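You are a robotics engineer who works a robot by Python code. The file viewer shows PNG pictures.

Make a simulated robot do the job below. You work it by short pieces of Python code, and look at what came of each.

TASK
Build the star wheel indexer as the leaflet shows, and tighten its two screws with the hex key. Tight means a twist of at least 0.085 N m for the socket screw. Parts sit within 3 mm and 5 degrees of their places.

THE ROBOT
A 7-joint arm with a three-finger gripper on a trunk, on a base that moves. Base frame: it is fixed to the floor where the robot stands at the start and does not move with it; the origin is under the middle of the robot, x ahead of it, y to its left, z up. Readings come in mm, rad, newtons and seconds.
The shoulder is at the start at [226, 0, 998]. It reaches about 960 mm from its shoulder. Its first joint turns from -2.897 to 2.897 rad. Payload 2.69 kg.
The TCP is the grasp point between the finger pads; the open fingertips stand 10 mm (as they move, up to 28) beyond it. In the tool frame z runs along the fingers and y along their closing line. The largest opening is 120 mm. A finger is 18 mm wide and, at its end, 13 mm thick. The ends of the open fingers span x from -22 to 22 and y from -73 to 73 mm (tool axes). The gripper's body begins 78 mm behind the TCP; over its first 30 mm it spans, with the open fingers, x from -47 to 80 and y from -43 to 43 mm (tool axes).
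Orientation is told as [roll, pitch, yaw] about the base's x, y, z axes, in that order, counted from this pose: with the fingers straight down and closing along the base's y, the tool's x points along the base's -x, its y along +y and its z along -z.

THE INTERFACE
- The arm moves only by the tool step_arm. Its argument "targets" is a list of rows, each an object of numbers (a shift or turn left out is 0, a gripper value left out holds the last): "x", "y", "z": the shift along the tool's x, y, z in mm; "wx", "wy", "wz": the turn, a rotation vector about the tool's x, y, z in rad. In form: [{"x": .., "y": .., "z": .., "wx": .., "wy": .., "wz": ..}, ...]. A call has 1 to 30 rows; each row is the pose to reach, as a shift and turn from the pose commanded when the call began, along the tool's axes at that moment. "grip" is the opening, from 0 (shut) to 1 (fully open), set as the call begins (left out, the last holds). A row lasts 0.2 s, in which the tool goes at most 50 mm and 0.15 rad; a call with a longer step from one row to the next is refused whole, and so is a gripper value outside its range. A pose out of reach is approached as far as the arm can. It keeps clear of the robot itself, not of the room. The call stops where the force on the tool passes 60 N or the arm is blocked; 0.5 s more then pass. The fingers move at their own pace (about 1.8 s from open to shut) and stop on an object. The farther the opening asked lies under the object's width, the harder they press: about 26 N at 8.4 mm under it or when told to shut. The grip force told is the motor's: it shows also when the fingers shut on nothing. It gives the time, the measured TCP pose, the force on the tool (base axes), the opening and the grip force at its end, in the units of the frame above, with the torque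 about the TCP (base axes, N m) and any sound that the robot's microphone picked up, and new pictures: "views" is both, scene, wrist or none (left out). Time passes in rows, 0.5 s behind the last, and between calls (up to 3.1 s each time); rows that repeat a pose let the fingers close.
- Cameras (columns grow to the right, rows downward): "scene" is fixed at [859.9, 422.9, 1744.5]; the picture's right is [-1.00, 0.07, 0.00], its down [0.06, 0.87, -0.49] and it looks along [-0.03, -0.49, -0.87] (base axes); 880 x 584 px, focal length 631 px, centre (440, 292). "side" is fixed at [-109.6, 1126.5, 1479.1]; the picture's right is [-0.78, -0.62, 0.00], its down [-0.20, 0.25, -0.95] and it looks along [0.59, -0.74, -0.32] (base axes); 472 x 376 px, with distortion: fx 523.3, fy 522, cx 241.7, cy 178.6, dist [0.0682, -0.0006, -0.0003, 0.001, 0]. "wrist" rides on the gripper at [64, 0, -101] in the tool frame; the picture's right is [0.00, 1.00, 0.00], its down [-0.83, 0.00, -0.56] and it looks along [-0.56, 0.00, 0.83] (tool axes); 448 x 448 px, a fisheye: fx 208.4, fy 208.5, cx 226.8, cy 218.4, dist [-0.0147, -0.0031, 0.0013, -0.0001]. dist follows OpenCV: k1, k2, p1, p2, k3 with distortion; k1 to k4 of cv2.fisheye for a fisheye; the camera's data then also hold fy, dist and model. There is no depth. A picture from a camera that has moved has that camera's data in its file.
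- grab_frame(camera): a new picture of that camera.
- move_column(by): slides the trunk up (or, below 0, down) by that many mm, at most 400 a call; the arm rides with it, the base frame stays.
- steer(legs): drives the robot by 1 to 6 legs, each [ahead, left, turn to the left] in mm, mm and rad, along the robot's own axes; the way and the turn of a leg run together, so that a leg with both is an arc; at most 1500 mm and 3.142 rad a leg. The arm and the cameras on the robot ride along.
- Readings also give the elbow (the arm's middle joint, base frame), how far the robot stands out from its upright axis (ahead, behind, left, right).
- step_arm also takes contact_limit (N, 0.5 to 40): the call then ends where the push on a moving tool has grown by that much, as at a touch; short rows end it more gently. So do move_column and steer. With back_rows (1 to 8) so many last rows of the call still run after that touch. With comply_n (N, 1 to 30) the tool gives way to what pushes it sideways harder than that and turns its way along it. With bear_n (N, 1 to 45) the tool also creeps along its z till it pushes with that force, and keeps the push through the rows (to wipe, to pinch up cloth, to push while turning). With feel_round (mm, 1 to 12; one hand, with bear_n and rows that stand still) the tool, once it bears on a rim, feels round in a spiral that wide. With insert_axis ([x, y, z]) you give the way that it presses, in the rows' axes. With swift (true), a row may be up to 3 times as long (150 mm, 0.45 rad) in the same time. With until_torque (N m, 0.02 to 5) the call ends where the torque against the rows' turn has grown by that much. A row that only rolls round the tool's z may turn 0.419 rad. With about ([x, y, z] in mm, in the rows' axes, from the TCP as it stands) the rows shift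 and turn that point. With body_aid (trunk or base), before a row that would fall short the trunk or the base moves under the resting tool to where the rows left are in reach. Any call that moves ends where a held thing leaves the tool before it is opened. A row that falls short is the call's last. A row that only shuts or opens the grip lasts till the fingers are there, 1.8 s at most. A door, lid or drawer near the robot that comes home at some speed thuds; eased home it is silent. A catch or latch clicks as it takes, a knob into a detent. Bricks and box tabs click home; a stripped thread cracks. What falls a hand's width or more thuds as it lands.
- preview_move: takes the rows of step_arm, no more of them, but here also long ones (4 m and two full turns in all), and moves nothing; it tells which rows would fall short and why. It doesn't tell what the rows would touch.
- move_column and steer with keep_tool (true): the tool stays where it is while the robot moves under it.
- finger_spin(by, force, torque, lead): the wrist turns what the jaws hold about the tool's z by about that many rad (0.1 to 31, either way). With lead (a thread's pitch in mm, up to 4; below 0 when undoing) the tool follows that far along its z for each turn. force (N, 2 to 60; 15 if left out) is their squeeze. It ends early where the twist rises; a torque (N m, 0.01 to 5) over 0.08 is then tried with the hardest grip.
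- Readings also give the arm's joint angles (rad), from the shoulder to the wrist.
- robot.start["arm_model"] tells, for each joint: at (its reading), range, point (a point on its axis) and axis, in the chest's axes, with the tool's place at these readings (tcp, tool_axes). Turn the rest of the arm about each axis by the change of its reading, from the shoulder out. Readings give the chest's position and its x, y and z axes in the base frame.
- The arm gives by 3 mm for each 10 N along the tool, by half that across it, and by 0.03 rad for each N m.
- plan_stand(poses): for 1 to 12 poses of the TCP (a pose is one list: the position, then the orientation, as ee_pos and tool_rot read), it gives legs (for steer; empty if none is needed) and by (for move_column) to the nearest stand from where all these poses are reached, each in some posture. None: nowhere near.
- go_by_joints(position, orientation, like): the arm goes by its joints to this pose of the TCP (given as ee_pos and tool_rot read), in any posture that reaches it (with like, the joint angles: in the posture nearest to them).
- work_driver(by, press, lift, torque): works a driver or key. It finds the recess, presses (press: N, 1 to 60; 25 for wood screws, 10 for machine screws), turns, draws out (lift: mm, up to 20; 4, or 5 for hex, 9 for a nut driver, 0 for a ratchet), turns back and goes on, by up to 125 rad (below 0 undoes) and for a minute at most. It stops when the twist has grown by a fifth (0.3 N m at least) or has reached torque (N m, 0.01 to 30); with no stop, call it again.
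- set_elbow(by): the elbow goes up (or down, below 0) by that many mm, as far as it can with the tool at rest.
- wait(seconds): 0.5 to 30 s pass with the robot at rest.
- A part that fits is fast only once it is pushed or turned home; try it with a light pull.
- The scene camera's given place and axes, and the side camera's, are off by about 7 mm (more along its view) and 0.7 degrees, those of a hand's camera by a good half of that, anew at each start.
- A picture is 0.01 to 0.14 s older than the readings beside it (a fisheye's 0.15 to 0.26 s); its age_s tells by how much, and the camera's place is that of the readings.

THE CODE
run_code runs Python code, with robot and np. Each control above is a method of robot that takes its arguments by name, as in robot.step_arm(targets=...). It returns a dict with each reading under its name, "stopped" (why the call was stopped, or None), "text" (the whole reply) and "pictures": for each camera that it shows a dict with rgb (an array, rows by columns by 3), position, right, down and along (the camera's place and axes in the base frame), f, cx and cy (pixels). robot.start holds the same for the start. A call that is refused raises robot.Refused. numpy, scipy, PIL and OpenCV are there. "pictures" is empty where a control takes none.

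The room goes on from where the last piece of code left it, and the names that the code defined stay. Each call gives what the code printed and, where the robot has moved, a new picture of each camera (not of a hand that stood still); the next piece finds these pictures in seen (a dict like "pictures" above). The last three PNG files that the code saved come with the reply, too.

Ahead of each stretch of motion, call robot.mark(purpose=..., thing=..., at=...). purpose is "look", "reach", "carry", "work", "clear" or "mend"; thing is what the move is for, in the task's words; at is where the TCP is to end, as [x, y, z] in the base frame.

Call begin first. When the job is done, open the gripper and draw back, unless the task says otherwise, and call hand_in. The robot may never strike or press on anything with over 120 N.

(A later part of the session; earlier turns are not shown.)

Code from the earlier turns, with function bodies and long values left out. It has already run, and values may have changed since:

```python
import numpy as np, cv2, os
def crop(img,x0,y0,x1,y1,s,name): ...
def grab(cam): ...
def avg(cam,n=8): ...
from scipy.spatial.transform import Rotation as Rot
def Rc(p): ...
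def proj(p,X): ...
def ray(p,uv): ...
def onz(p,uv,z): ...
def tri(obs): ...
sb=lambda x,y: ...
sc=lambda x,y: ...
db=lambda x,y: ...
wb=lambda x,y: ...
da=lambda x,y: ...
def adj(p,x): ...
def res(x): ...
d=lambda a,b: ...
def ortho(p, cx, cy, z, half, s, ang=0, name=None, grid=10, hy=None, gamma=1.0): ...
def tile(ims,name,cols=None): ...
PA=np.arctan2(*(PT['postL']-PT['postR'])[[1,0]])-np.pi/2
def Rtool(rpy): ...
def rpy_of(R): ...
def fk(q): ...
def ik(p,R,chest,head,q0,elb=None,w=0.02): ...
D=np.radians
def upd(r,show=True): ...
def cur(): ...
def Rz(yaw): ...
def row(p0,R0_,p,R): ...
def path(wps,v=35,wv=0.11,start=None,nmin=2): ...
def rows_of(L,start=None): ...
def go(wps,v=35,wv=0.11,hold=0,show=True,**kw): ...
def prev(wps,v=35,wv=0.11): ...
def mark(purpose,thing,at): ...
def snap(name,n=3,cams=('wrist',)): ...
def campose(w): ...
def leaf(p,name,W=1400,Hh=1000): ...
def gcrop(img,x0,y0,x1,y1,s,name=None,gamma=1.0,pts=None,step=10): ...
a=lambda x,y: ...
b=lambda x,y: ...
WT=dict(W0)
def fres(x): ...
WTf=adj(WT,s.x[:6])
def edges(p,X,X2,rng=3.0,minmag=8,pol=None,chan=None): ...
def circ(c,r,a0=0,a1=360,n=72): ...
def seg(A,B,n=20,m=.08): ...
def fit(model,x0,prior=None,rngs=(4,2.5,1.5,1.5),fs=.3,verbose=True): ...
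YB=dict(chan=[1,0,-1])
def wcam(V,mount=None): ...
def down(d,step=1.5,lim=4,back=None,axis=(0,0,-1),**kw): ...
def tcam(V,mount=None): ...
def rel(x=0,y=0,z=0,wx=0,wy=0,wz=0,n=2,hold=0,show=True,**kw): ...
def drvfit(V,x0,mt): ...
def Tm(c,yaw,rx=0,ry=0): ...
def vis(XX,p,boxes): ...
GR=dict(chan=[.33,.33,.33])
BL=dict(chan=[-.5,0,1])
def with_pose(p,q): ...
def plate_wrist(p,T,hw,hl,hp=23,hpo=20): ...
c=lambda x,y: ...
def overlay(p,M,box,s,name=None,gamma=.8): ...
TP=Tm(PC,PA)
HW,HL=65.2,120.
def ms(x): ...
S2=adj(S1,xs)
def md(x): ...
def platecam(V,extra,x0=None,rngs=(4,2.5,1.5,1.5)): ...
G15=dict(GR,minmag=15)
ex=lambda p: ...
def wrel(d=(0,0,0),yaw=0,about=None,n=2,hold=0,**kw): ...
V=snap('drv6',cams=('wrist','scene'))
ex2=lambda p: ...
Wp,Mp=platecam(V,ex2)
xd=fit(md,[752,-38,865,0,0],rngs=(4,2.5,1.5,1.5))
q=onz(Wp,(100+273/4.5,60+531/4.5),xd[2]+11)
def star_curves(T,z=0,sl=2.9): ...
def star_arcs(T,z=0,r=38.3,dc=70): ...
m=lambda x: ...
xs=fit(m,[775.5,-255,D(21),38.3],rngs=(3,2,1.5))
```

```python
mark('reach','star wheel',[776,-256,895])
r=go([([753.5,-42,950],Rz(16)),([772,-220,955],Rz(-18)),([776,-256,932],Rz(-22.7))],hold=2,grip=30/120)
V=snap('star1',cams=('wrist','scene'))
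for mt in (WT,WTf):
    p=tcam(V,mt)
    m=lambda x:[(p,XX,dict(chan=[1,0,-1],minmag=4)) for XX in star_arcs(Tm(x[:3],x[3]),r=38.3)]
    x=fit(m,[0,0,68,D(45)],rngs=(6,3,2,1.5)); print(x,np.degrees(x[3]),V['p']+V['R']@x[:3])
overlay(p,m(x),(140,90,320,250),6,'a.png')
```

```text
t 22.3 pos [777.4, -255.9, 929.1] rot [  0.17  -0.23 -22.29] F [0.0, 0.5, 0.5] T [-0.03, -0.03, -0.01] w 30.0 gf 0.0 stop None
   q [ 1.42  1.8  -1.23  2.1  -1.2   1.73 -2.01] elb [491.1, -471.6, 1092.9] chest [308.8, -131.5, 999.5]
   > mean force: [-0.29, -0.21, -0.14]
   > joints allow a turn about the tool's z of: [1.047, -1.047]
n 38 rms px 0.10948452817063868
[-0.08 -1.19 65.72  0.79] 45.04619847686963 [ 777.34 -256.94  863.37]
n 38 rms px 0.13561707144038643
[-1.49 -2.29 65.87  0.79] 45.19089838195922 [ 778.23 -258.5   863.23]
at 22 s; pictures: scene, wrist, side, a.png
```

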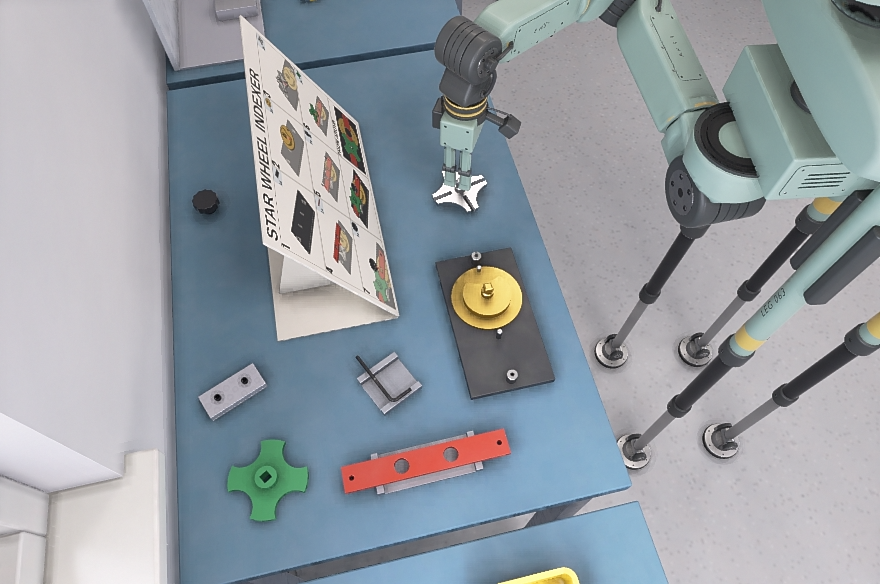

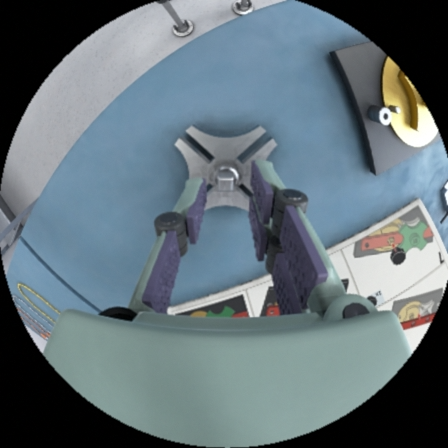

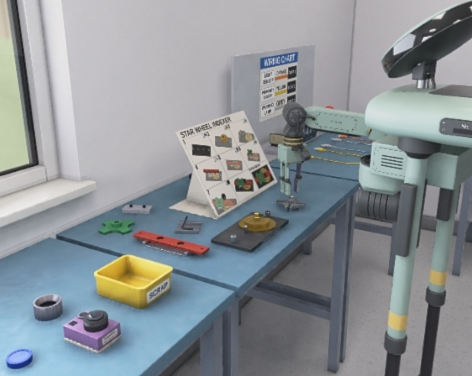

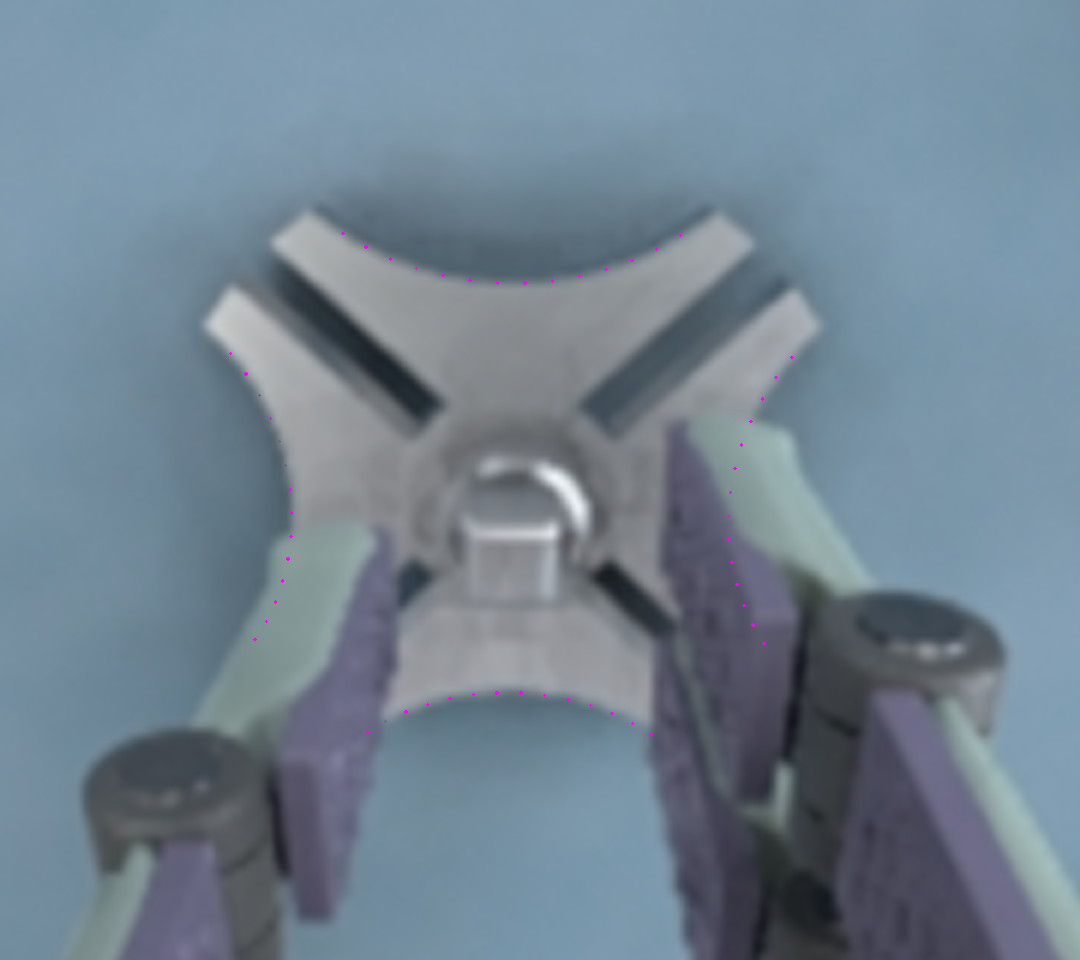

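```python
def trel(x=0,y=0,z=0,yaw=0,v=25,hold=0,**kw):
    p,R=cur(); return go([(p+R@np.array([x,y,z],float),Rot.from_euler('z',D(yaw)).as_matrix()@R)],v=v,hold=hold,**kw)
r=trel(-0.5,-2.3,31,v=15)
r=down(10,1.0,3.5)
r=rel(z=.5,n=1,hold=3,grip=0.0)
V=snap('star2')
def starfit(p,x0,rngs=(4,2.5,1.5,1.5),keep=None):
    def m(x):
        A=star_arcs(Tm(x[:3],x[3]),r=38.3); return [(p,XX,dict(chan=[1,0,-1],minmag=4)) for XX in A]
    return fit(m,x0,rngs=rngs),m
x,m=starfit(tcam(V),[0,1,30,D(45)]); print(x,np.degrees(x[3])); overlay(V['wrist'],m(x),(140,90,320,260),6,'a.png')
```

```text
t 23.6 pos [776.6, -258.3, 898.0] rot [  0.11  -0.29 -22.29] F [0.1, 0.0, 0.0] T [-0.03, 0.01, -0.01] w 30.0 gf 0.0 stop None
   q [ 1.43  1.77 -1.29  2.13 -1.25  1.69 -2.01] elb [490.4, -474.9, 1079.6] chest [309.3, -131.7, 997.7]
   > joints allow a turn about the tool's z of: [1.396, -1.047]
t 25.5 pos [776.8, -258.1, 893.4] rot [  0.11  -0.4  -22.12] F [0.3, -0.6, 0.3] T [-0.04, 0.0, 0.0] w 30.0 gf 0.1 stop stopped in row 7: the force on the tool changed by as much as was asked; the commanded pose now lies on the row's line, as far along as the tool got
   q [ 1.43  1.77 -1.3   2.13 -1.26  1.68 -2.01] elb [491.0, -475.8, 1074.4] chest [309.3, -131.7, 997.7]
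   > joints allow a turn about the tool's z of: [1.571, -1.047]
   > stopped in row 7: the force on the tool changed by as much as was asked; the commanded pose now lies on the row's line, as far along as the tool got
t 26.9 pos [776.8, -258.1, 893.4] rot [  0.11  -0.17 -22.75] F [-0.7, 1.4, -0.2] T [0.01, 0.01, 0.02] w 18.9 gf 26.0 stop None
   q [ 1.43  1.77 -1.3   2.13 -1.26  1.68 -2.  ] elb [493.3, -474.2, 1078.5] chest [309.3, -131.8, 997.7]
   > mean force: [-0.06, 0.1, -0.19]
   > joints allow a turn about the tool's z of: [1.571, -1.047]
n 38 rms px 0.12713139264453568
[ 1.35  1.18 31.28  0.78] 44.86288121304871
at 27 s; pictures: scene, wrist, side, a.png
```

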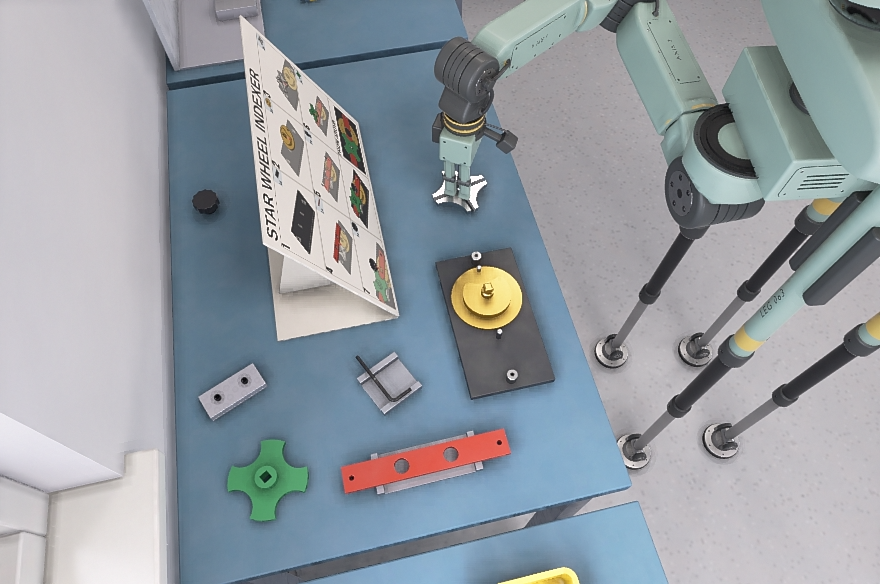

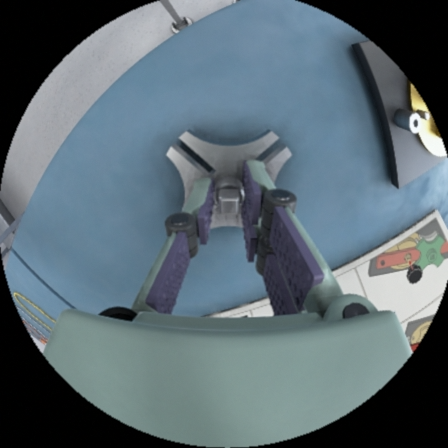

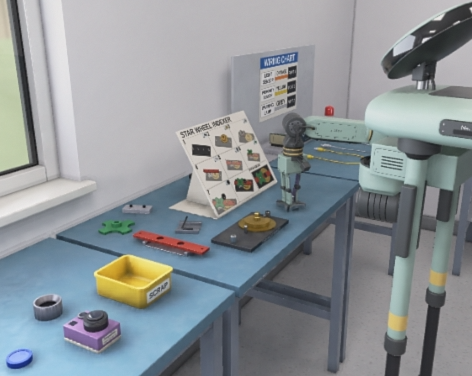

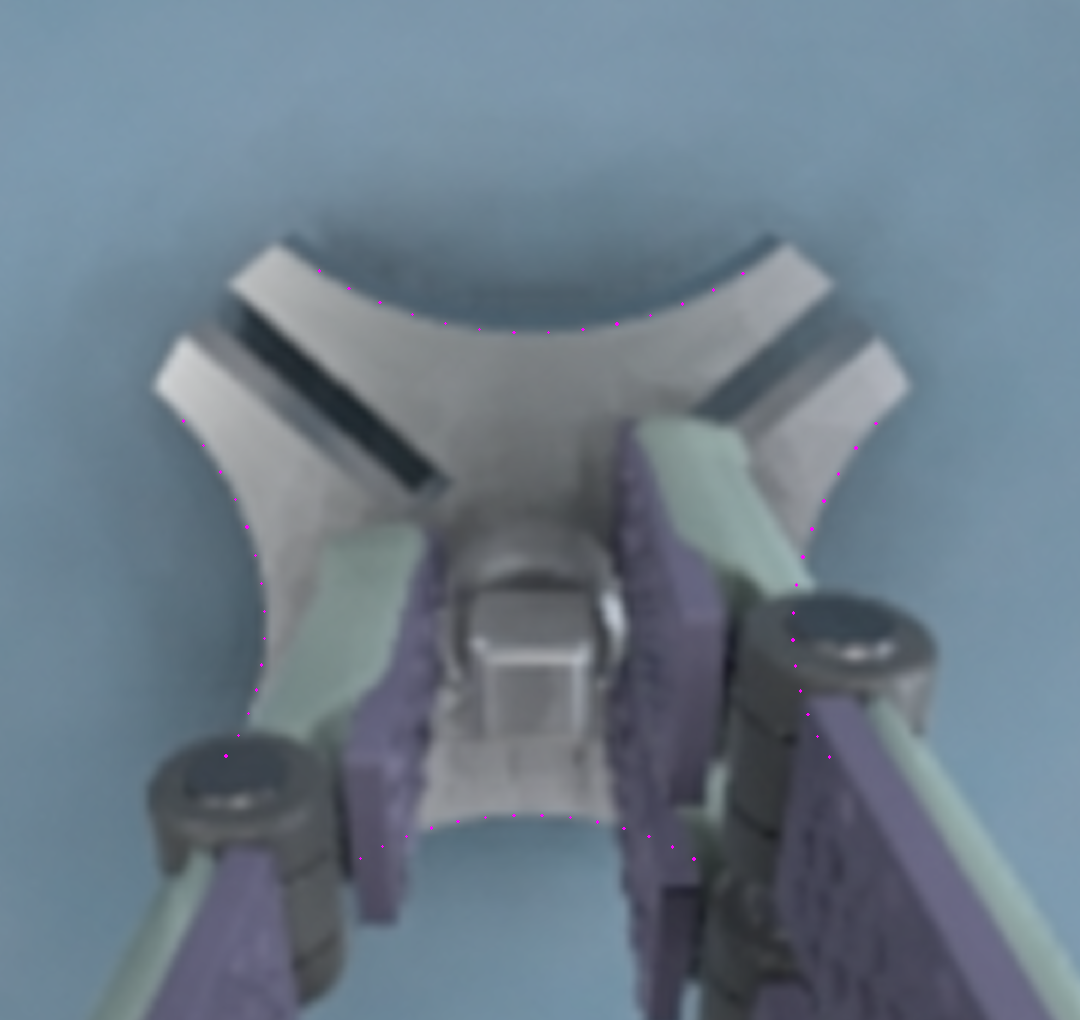

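```python
mark('carry','star wheel',[741.3,31,905])
r=go([([776,-255,940],Rz(-22)),([768,-170,965],Rz(-12)),([745,5,962],Rz(6)),([741.8,30.3,935],Rz(8.7))],v=30,hold=3)
V=snap('star3',n=4,cams=('wrist','scene','side'))
x,m=starfit(tcam(V),[1.3,1.2,31.5,D(45)]); print(x,np.degrees(x[3])); overlay(V['wrist'],m(x),(70,70,380,270),4.5,'a.png')
gcrop(V['scene']['rgb'],430,240,570,410,6,'b.png',.8)
```

```text
t 30.4 pos [739.9, 30.1, 935.6] rot [ 0.17 -0.23  8.65] F [-0.9, 0.5, -3.1] T [-0.01, -0.02, 0.03] w 18.9 gf 25.9 stop None
   q [ 0.71  1.93 -1.25  2.14 -1.1   1.62 -1.8 ] elb [681.6, -325.7, 1135.1] chest [309.5, -131.7, 998.0]
   > mean force: [-0.02, 0.09, -4.05]
   > joints allow a turn about the tool's z of: [4.887, -1.222]
n 21 rms px 0.2162066895808989
[-0.27  1.24 31.06  0.81] 46.48027732024743
at 30 s; pictures: scene, wrist, side, a.png, b.png
```

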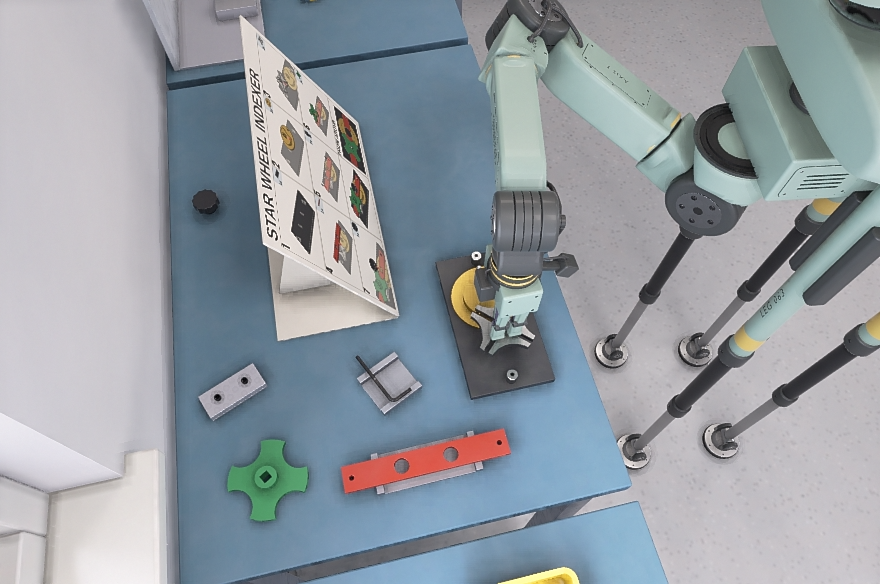

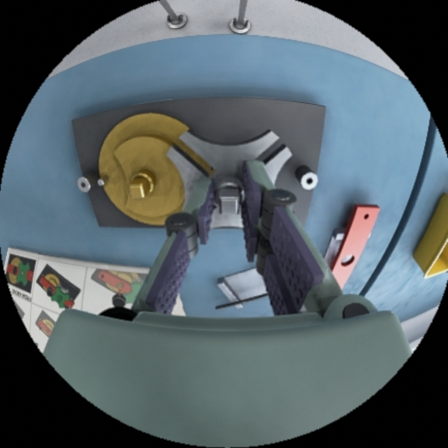

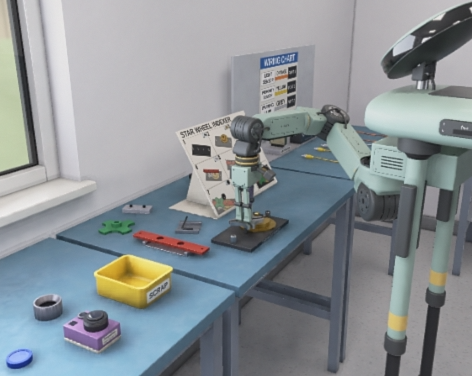

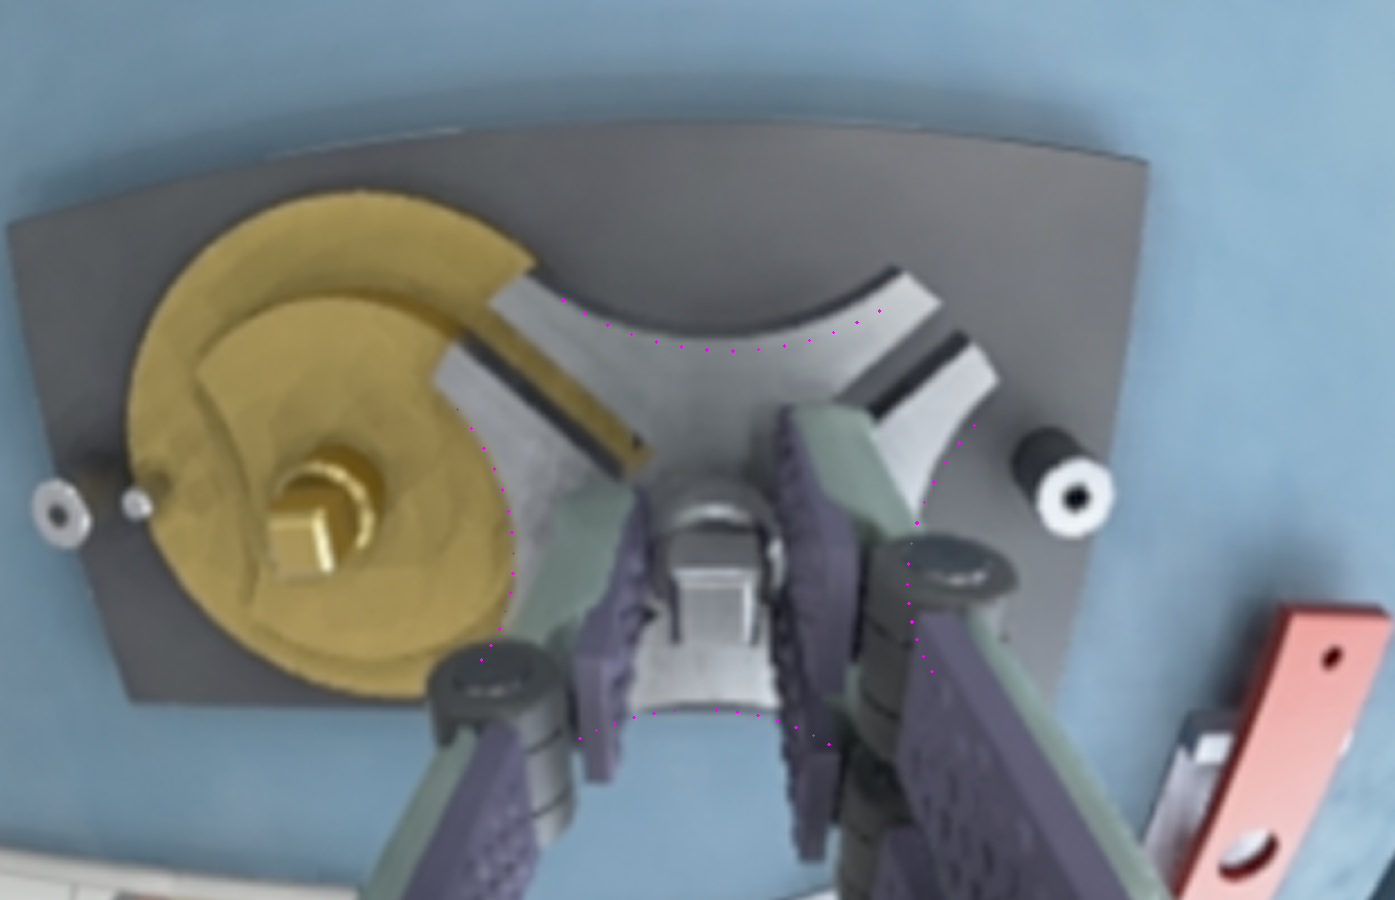

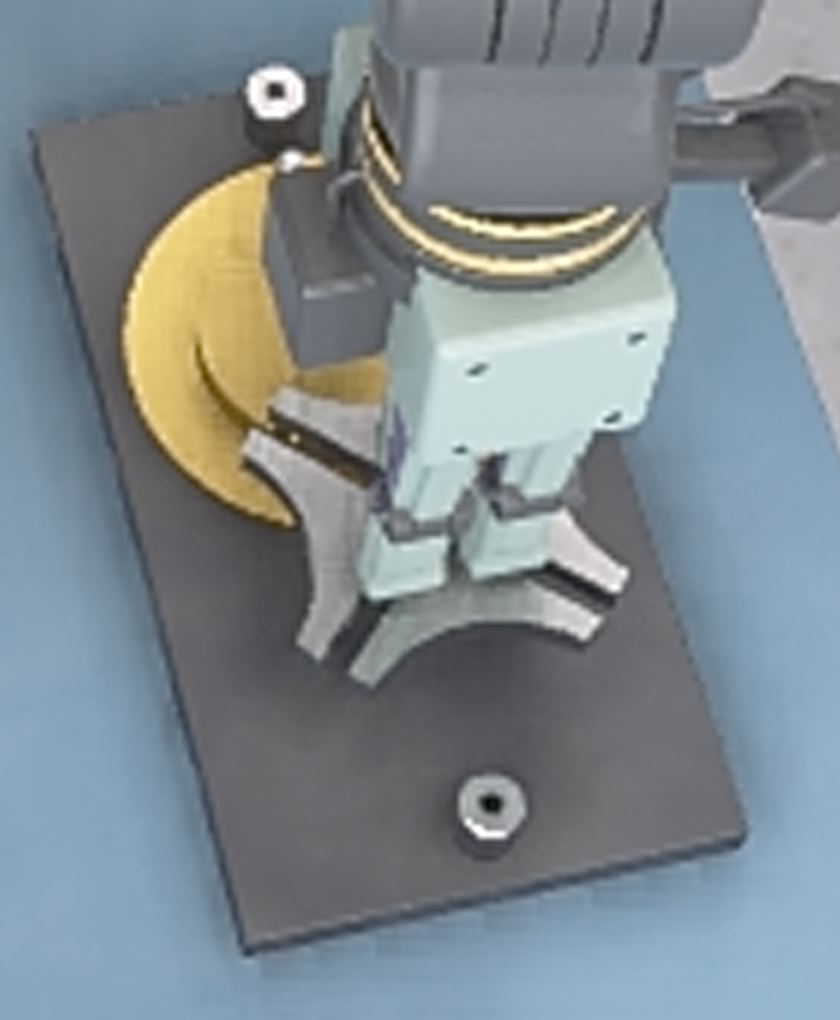

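```python
def ex3(p):
    return [(p,TP(seg([-HW,-HL,0],[-HW,HL,0],40,.03)),BL),(p,TP(seg([-HW,-HL,0],[-12,-HL,0],10)),BL),(p,TP(seg([20,-HL,0],[HW,-HL,0],8)),BL),(p,TP(seg([-HW,HL,0],[-15,HL,0],10)),BL),(p,TP(seg([25,HL,0],[HW,HL,0],8)),BL),(p,TP(seg([HW,-HL,0],[HW,-55,0],12)),BL),(p,TP(circ([0,105,20],8,n=24)),G15),(p,TP(circ([0,-105,20],8,n=24)),G15)]
Wp,Mp=platecam(V,ex3); Sv=with_pose(V['scene'],S2)
def arc(T,k,a0,a1,r=38.3,n=12,z=0):
    a=k*np.pi/2; return T(circ([70*np.cos(a),70*np.sin(a),z],r,np.degrees(a)+180+a0,np.degrees(a)+180+a1,n))
G5=dict(GR,minmag=6)
def mst(x):
    T=Tm(x[:3],x[3],x[4],x[5]); r=x[6]
    return [(Wp,arc(T,2,-38,38,r,20),G5),(Wp,arc(T,3,-20,38,r),dict(chan=[1,0,-1])),(Wp,arc(T,1,-38,-12,r,8),G5),(Wp,arc(T,0,-14,14,r,8),G5),(Sv,arc(T,1,-38,38,r,20),G5),(Sv,arc(T,0,-36,36,r,16),G5)]
x0=Wp['position']+V['R']@(np.array([1.3,1.2,31.5])-WT['position']); print(x0)
xs=fit(mst,np.r_[x0,PA,0,0,38.3],prior=lambda x:np.r_[x[4:6]/.02,(x[6]-38.3)/.3],rngs=(2.5,1.5,1.2,1.2)); print(xs,np.degrees(xs[3:6]),fit.sd,'pin',TP([0,35,23]),np.degrees(PA))
def mdr(x): return [(Wp,circ(x[:3],56,170,320,40),YB),(Sv,circ(x[:3],56,-50,30,25),YB)]
xd=fit(mdr,[752,-38,863]); print(xd); q=onz(Wp,(70+136/4.5,70+504/4.5),xd[2]+11); print(q,np.degrees(np.arctan2(q[1]-xd[1],q[0]-xd[0]))%360,np.hypot(*(q-xd[:3])[:2]))
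overlay(V['wrist'],mst(xs)+Mp+mdr(xd),(70,70,380,270),4.5,'a.png'); overlay(Sv,mst(xs),(460,290,550,370),9,'b.png')
```

```text
n 113 rms px 0.18747231222002742
cam corr [ 1.76  1.46 -2.87] [-0.35  0.1  -0.03]
[740.31  32.66 901.23]
n 84 rms px 0.11031229760780563
[739.2   31.78 902.68   0.16  -0.     0.01  38.58] [ 8.96 -0.05  0.42] [0.08 0.06 0.16 0.   0.01 0.   0.04] pin [741.36  31.1  881.  ] 8.721190974371924
n 65 rms px 0.17103525857560134
[752.54 -39.19 863.45]
[760.1  -87.51 874.45] 278.8835206109111 48.907374914135794
at 30 s; pictures: a.png, b.png
```

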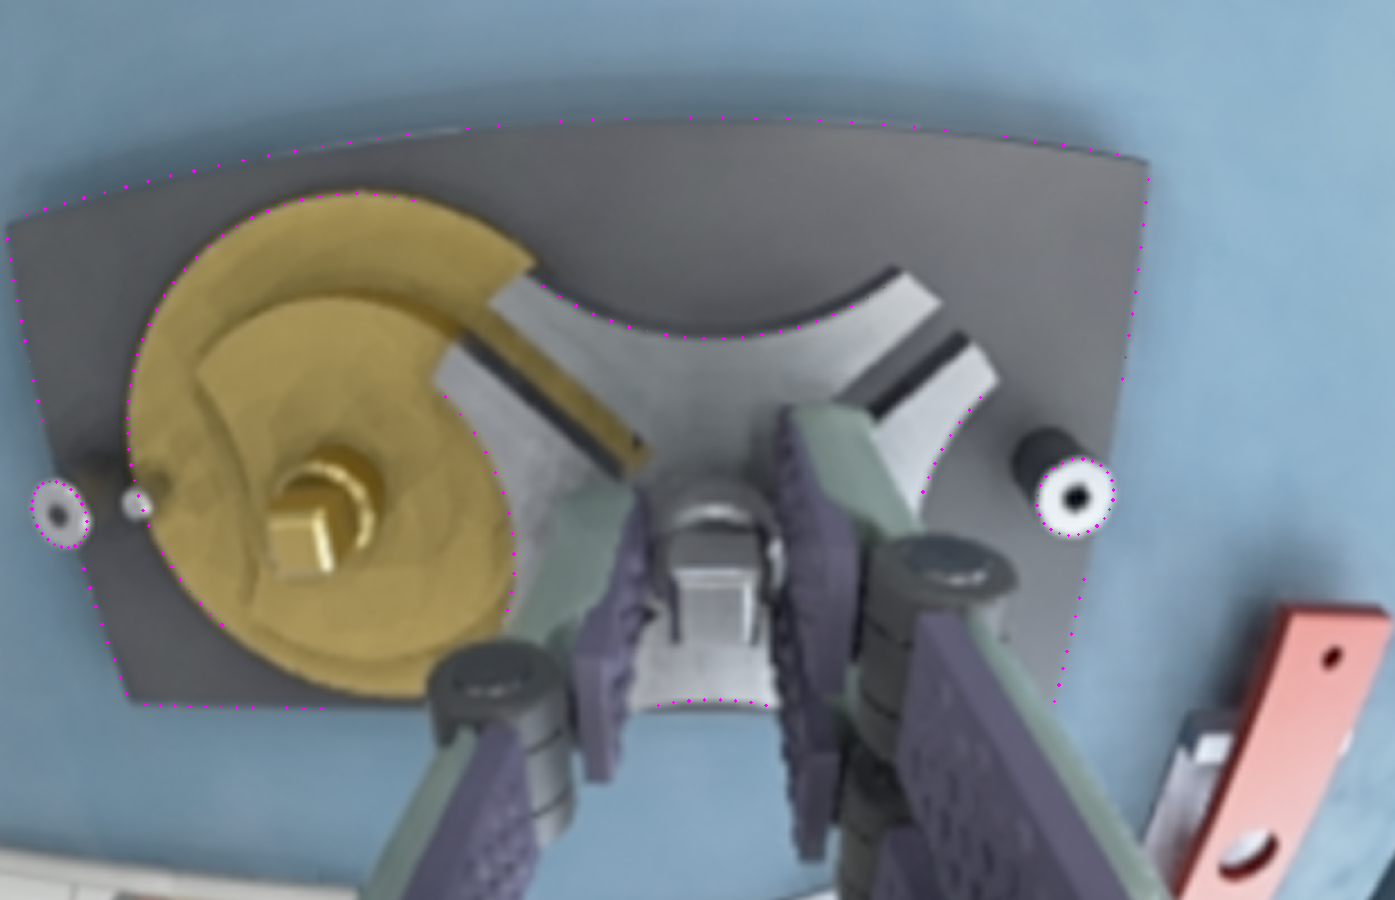

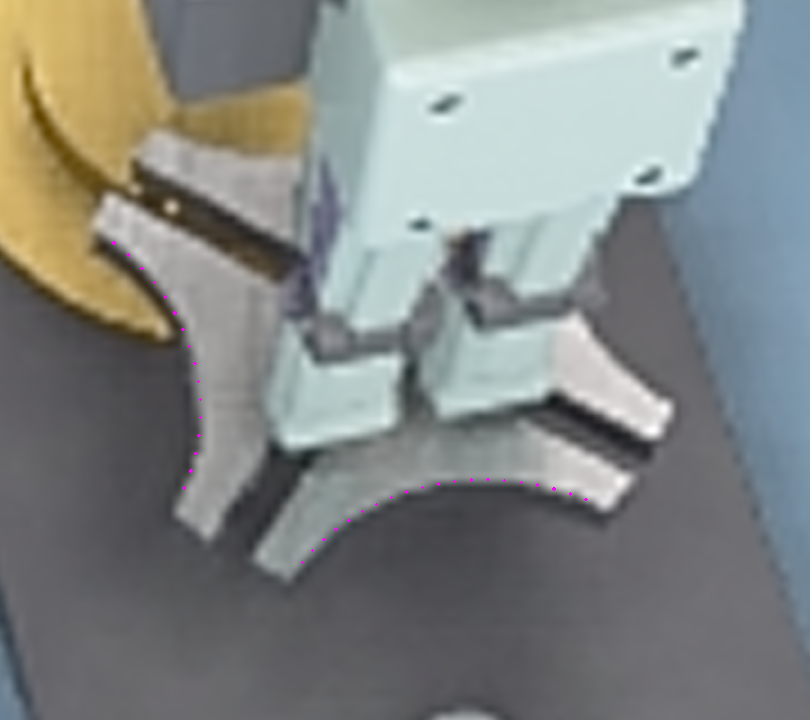

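```python
r=wrel((2.2,-0.7,-4),-0.2,n=2)
r=down(28,1.5,5)
V=snap('star4',cams=('wrist','scene'))
gcrop(V['wrist']['rgb'],50,60,400,280,4,'a.png',.8)
```

```text
t 31.3 pos [742.5, 30.2, 934.2] rot [ 0.17 -0.11  8.65] F [0.1, 0.1, -2.9] T [-0.02, -0.02, 0.01] w 18.9 gf 25.9 stop None
   q [ 0.71  1.93 -1.26  2.14 -1.1   1.62 -1.8 ] elb [680.7, -326.7, 1131.3] chest [309.5, -131.7, 998.0]
   > joints allow a turn about the tool's z of: [4.887, -1.222]
t 34.2 pos [742.9, 29.4, 918.0] rot [ 0.17 -0.11  8.65] F [0.2, 0.2, -3.9] T [-0.01, 0.03, 0.02] w 18.9 gf 26.5 stop stopped in row 12: the force on the tool changed by as much as was asked; the commanded pose now lies on the row's line, as far along as the tool got
   q [ 0.71  1.91 -1.29  2.16 -1.13  1.6  -1.79] elb [688.7, -326.8, 1125.4] chest [309.5, -131.7, 998.0]
   > joints allow a turn about the tool's z of: [4.887, -1.222]
   > stopped in row 12: the force on the tool changed by as much as was asked; the commanded pose now lies on the row's line, as far along as the tool got
at 34 s; pictures: scene, wrist, side, a.png
```

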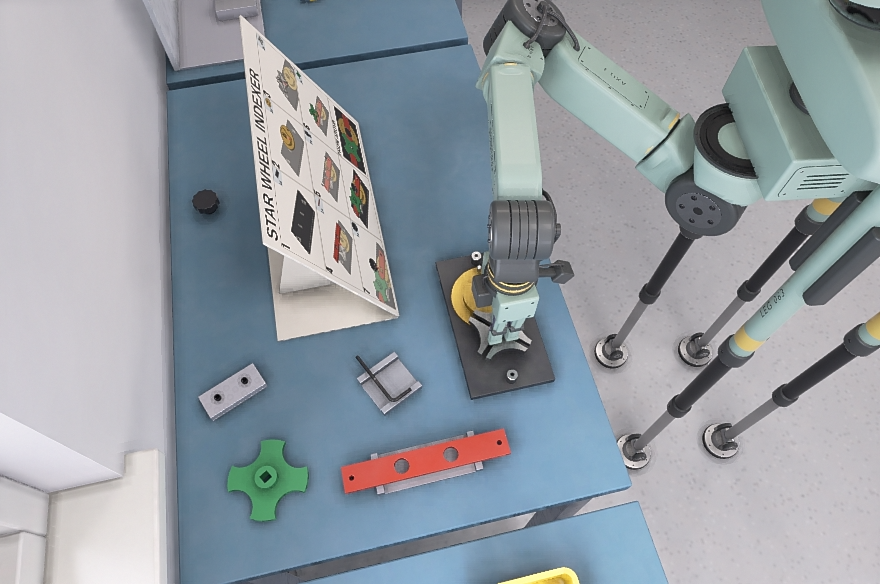

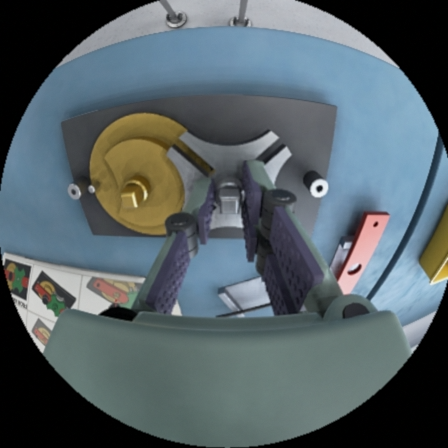

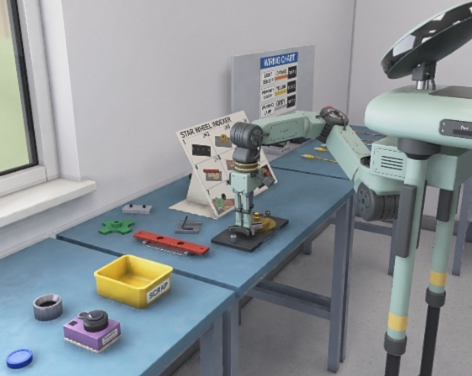

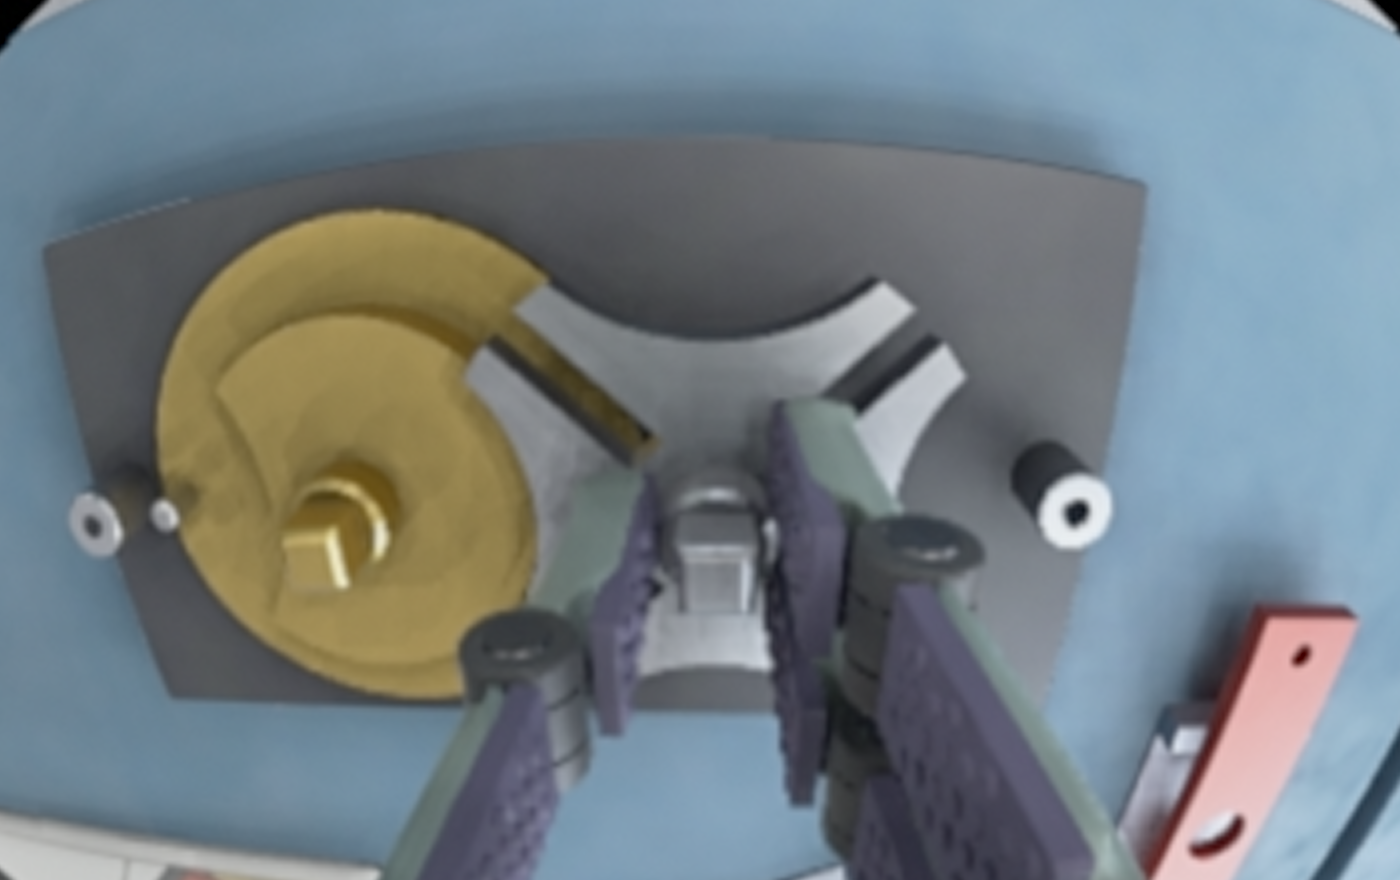

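```python
Wp,Mp=platecam(V,ex3); Sv=with_pose(V['scene'],S2)
xs=fit(mst,[741.4,31,885,PA,0,0,38.5],prior=lambda x:np.r_[x[4:6]/.02,(x[6]-38.5)/.1],rngs=(2.5,1.5,1.2,1.2)); print(xs,np.degrees(xs[3:6]),fit.sd,'pin',TP([0,35,23]),np.degrees(PA))
T=Tm(xs[:3],xs[3]); print('arc centre',T([0,-70,0]))
def mdr(x): return [(Wp,circ(x[:3],56,170,320,40),YB),(Sv,circ(x[:3],56,-50,30,25),YB),(Wp,circ([x[0],x[1],x[4]],x[3],165,230,20),dict(GR,minmag=2)),(Wp,circ([x[0],x[1],x[4]],x[3],-30,20,20),dict(GR,minmag=2))]
xd=fit(mdr,[752.3,-38.6,863.4,37.5,873.5],rngs=(2,1.5,1.2)); print(xd,fit.sd)
overlay(V['wrist'],mst(xs)+mdr(xd),(80,100,260,250),8,'a.png'); overlay(Sv,mst(xs),(450,270,550,370),9,'b.png')
gcrop(V['wrist']['rgb'],140,120,220,230,12,'c.png',.8)
```

```text
n 105 rms px 0.18927912447219317
cam corr [ 0.76  1.22 -3.87] [-0.37 -0.03 -0.13]
n 84 rms px 0.11069206933794576
[741.4   30.68 884.6    0.16  -0.01  -0.    38.57] [ 9.   -0.68 -0.17] [0.08 0.07 0.16 0.   0.01 0.   0.03] pin [741.36  31.1  881.  ] 8.721190974371924
arc centre [752.34 -38.46 884.6 ]
n 105 rms px 0.14104879136413956
[752.44 -38.57 864.32  38.07 875.42] [0.08 0.15 0.22 0.07 0.19]
at 34 s; pictures: a.png, b.png, c.png
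```

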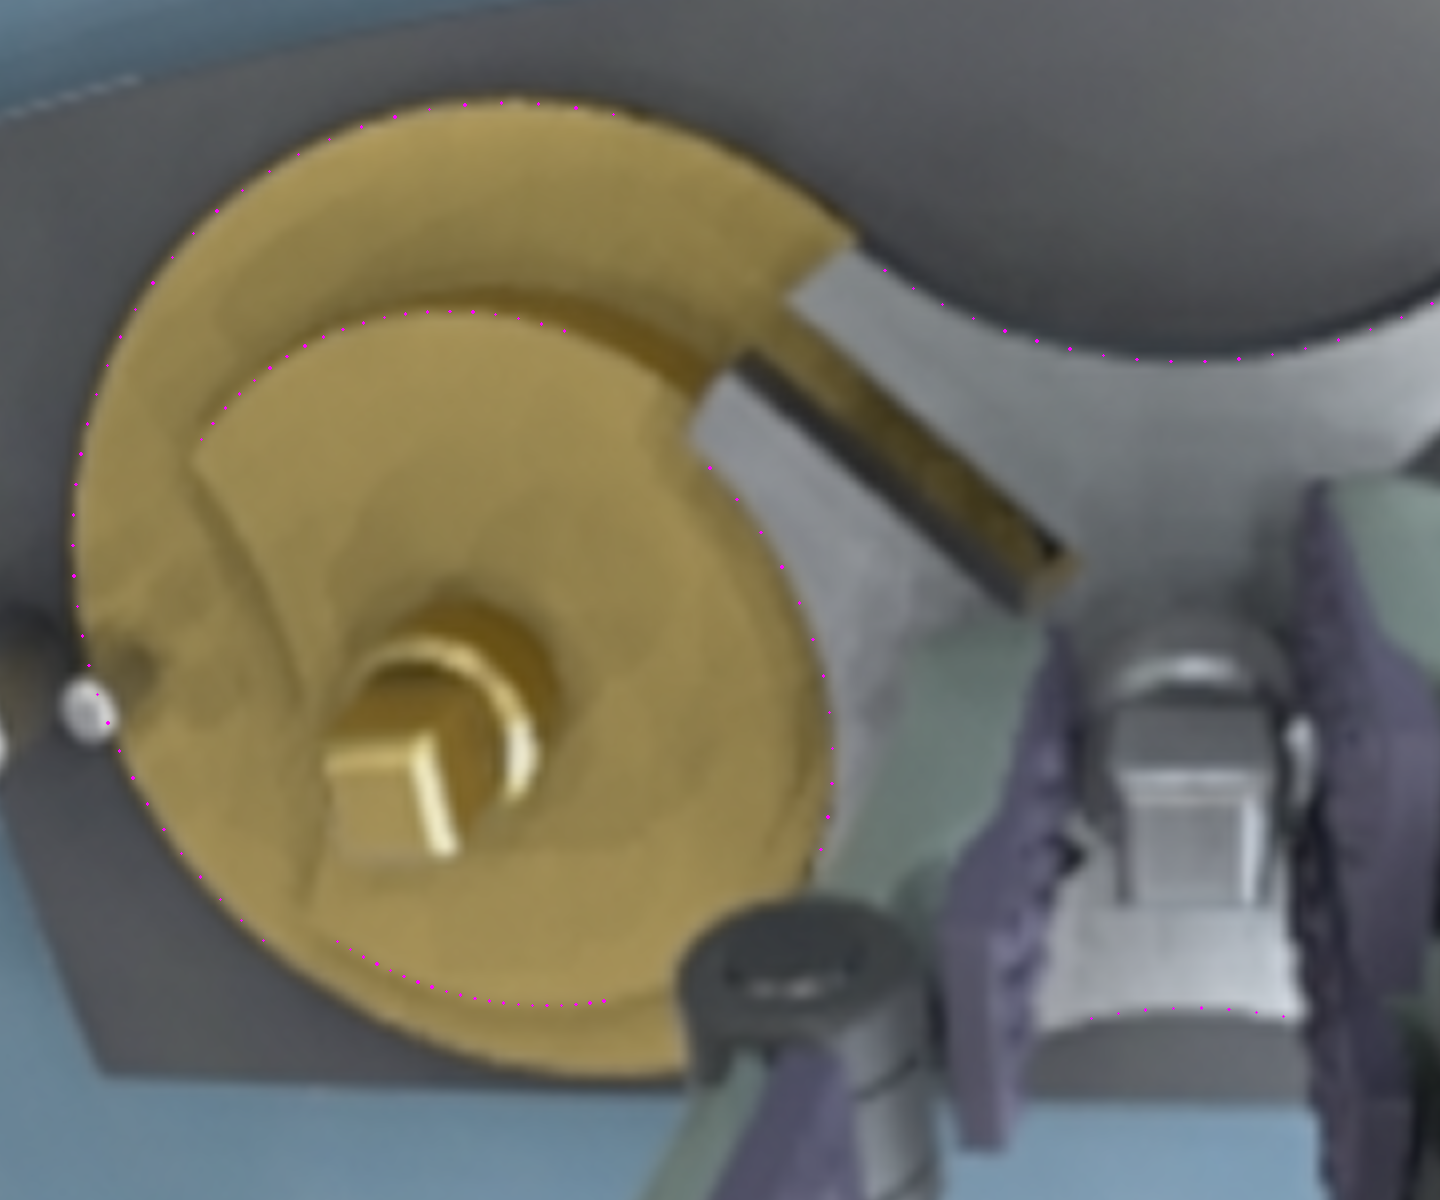

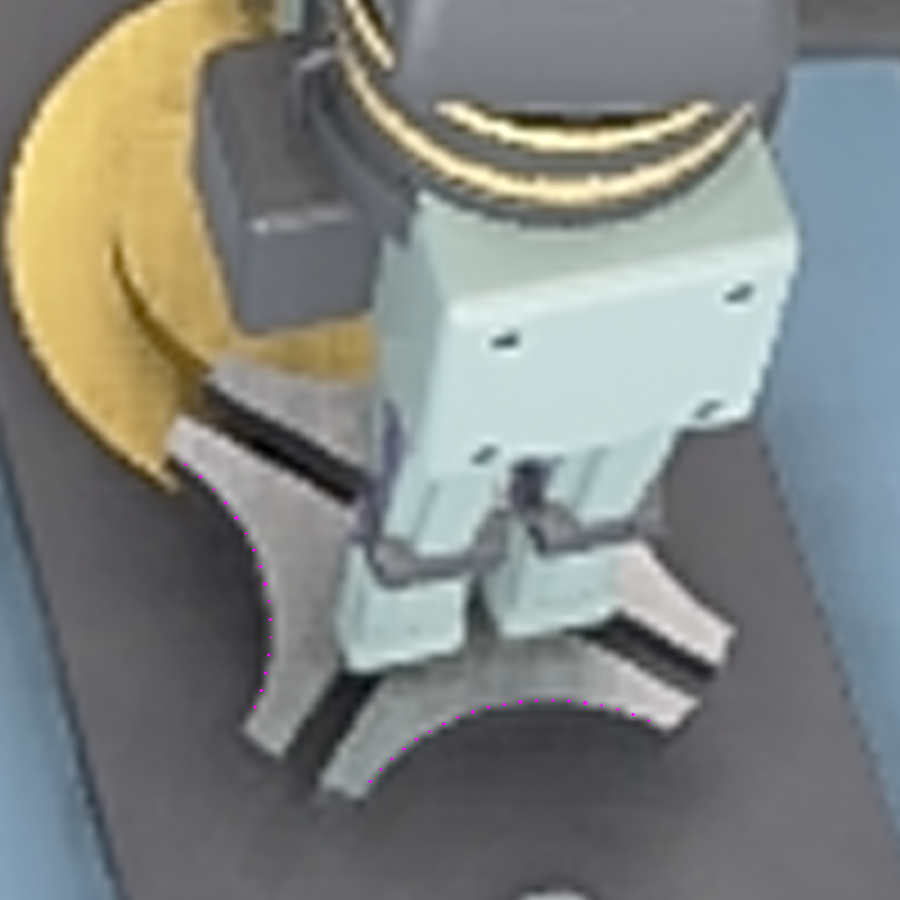

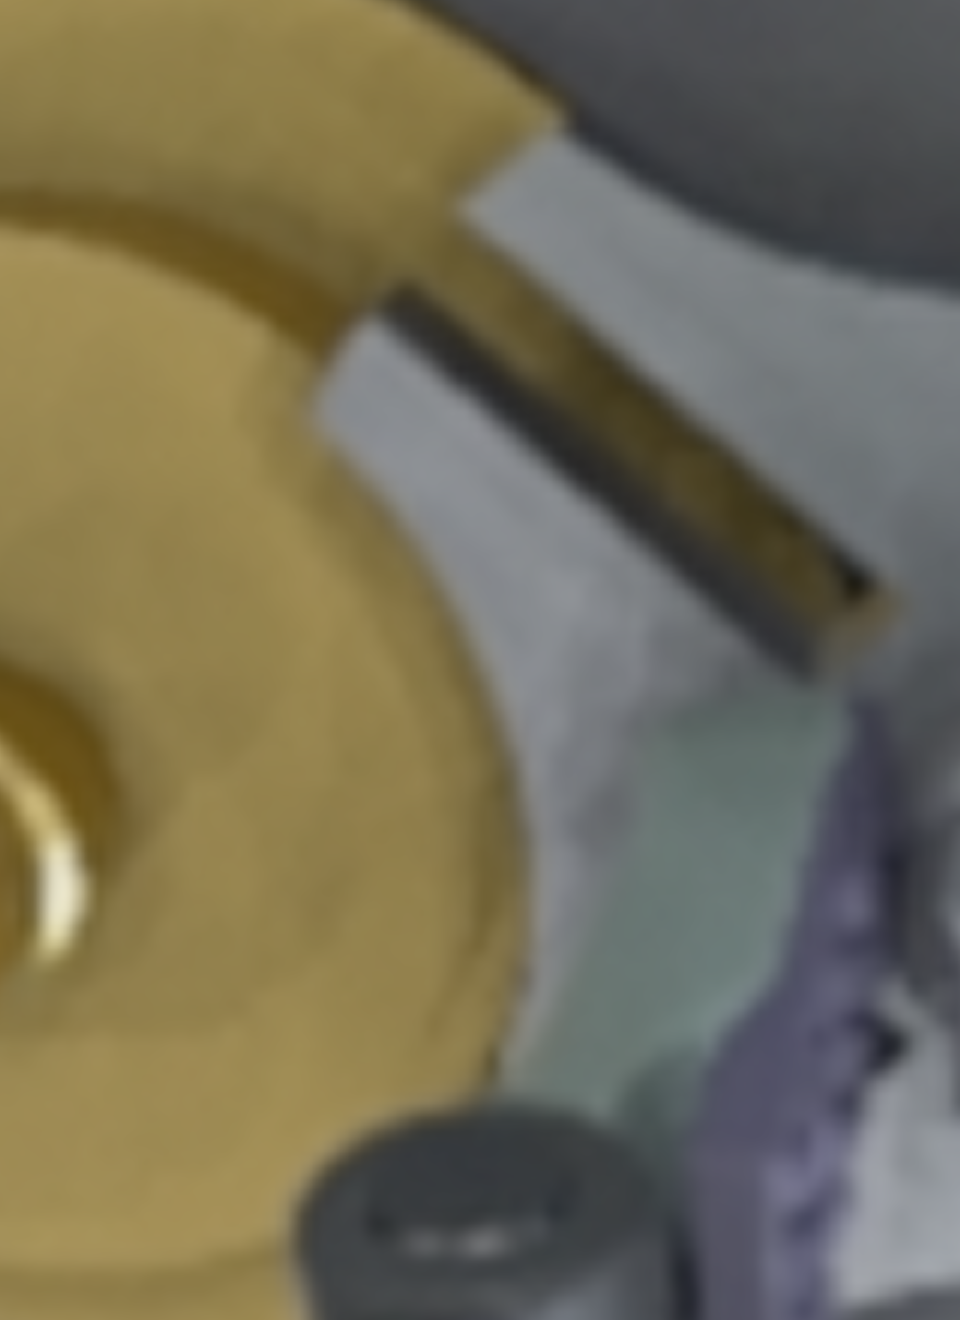

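```python
T=[dict(y=0.6,wz=float(D(a))) for a in (0,0,0.5,1.0,1.3,0.7,0,-0.7,-1.3,-0.7,0,0)]
r=upd(robot.step_arm(targets=T,bear_n=4))
V=snap('star5',cams=('wrist','scene'))
gcrop(V['wrist']['rgb'],50,60,400,280,4,'a.png',.8)
```

```text
t 36.9 pos [741.9, 29.4, 909.7] rot [ 0.29 -0.23  8.65] F [0.2, 0.0, 0.2] T [0.0, 0.0, -0.01] w 18.9 gf 25.6 stop None
   q [ 0.71  1.9  -1.31  2.17 -1.16  1.59 -1.78] elb [687.6, -327.3, 1121.5] chest [309.3, -131.8, 998.0]
   > joints allow a turn about the tool's z of: [4.887, -1.222]
at 37 s; pictures: scene, wrist, side, a.png
```

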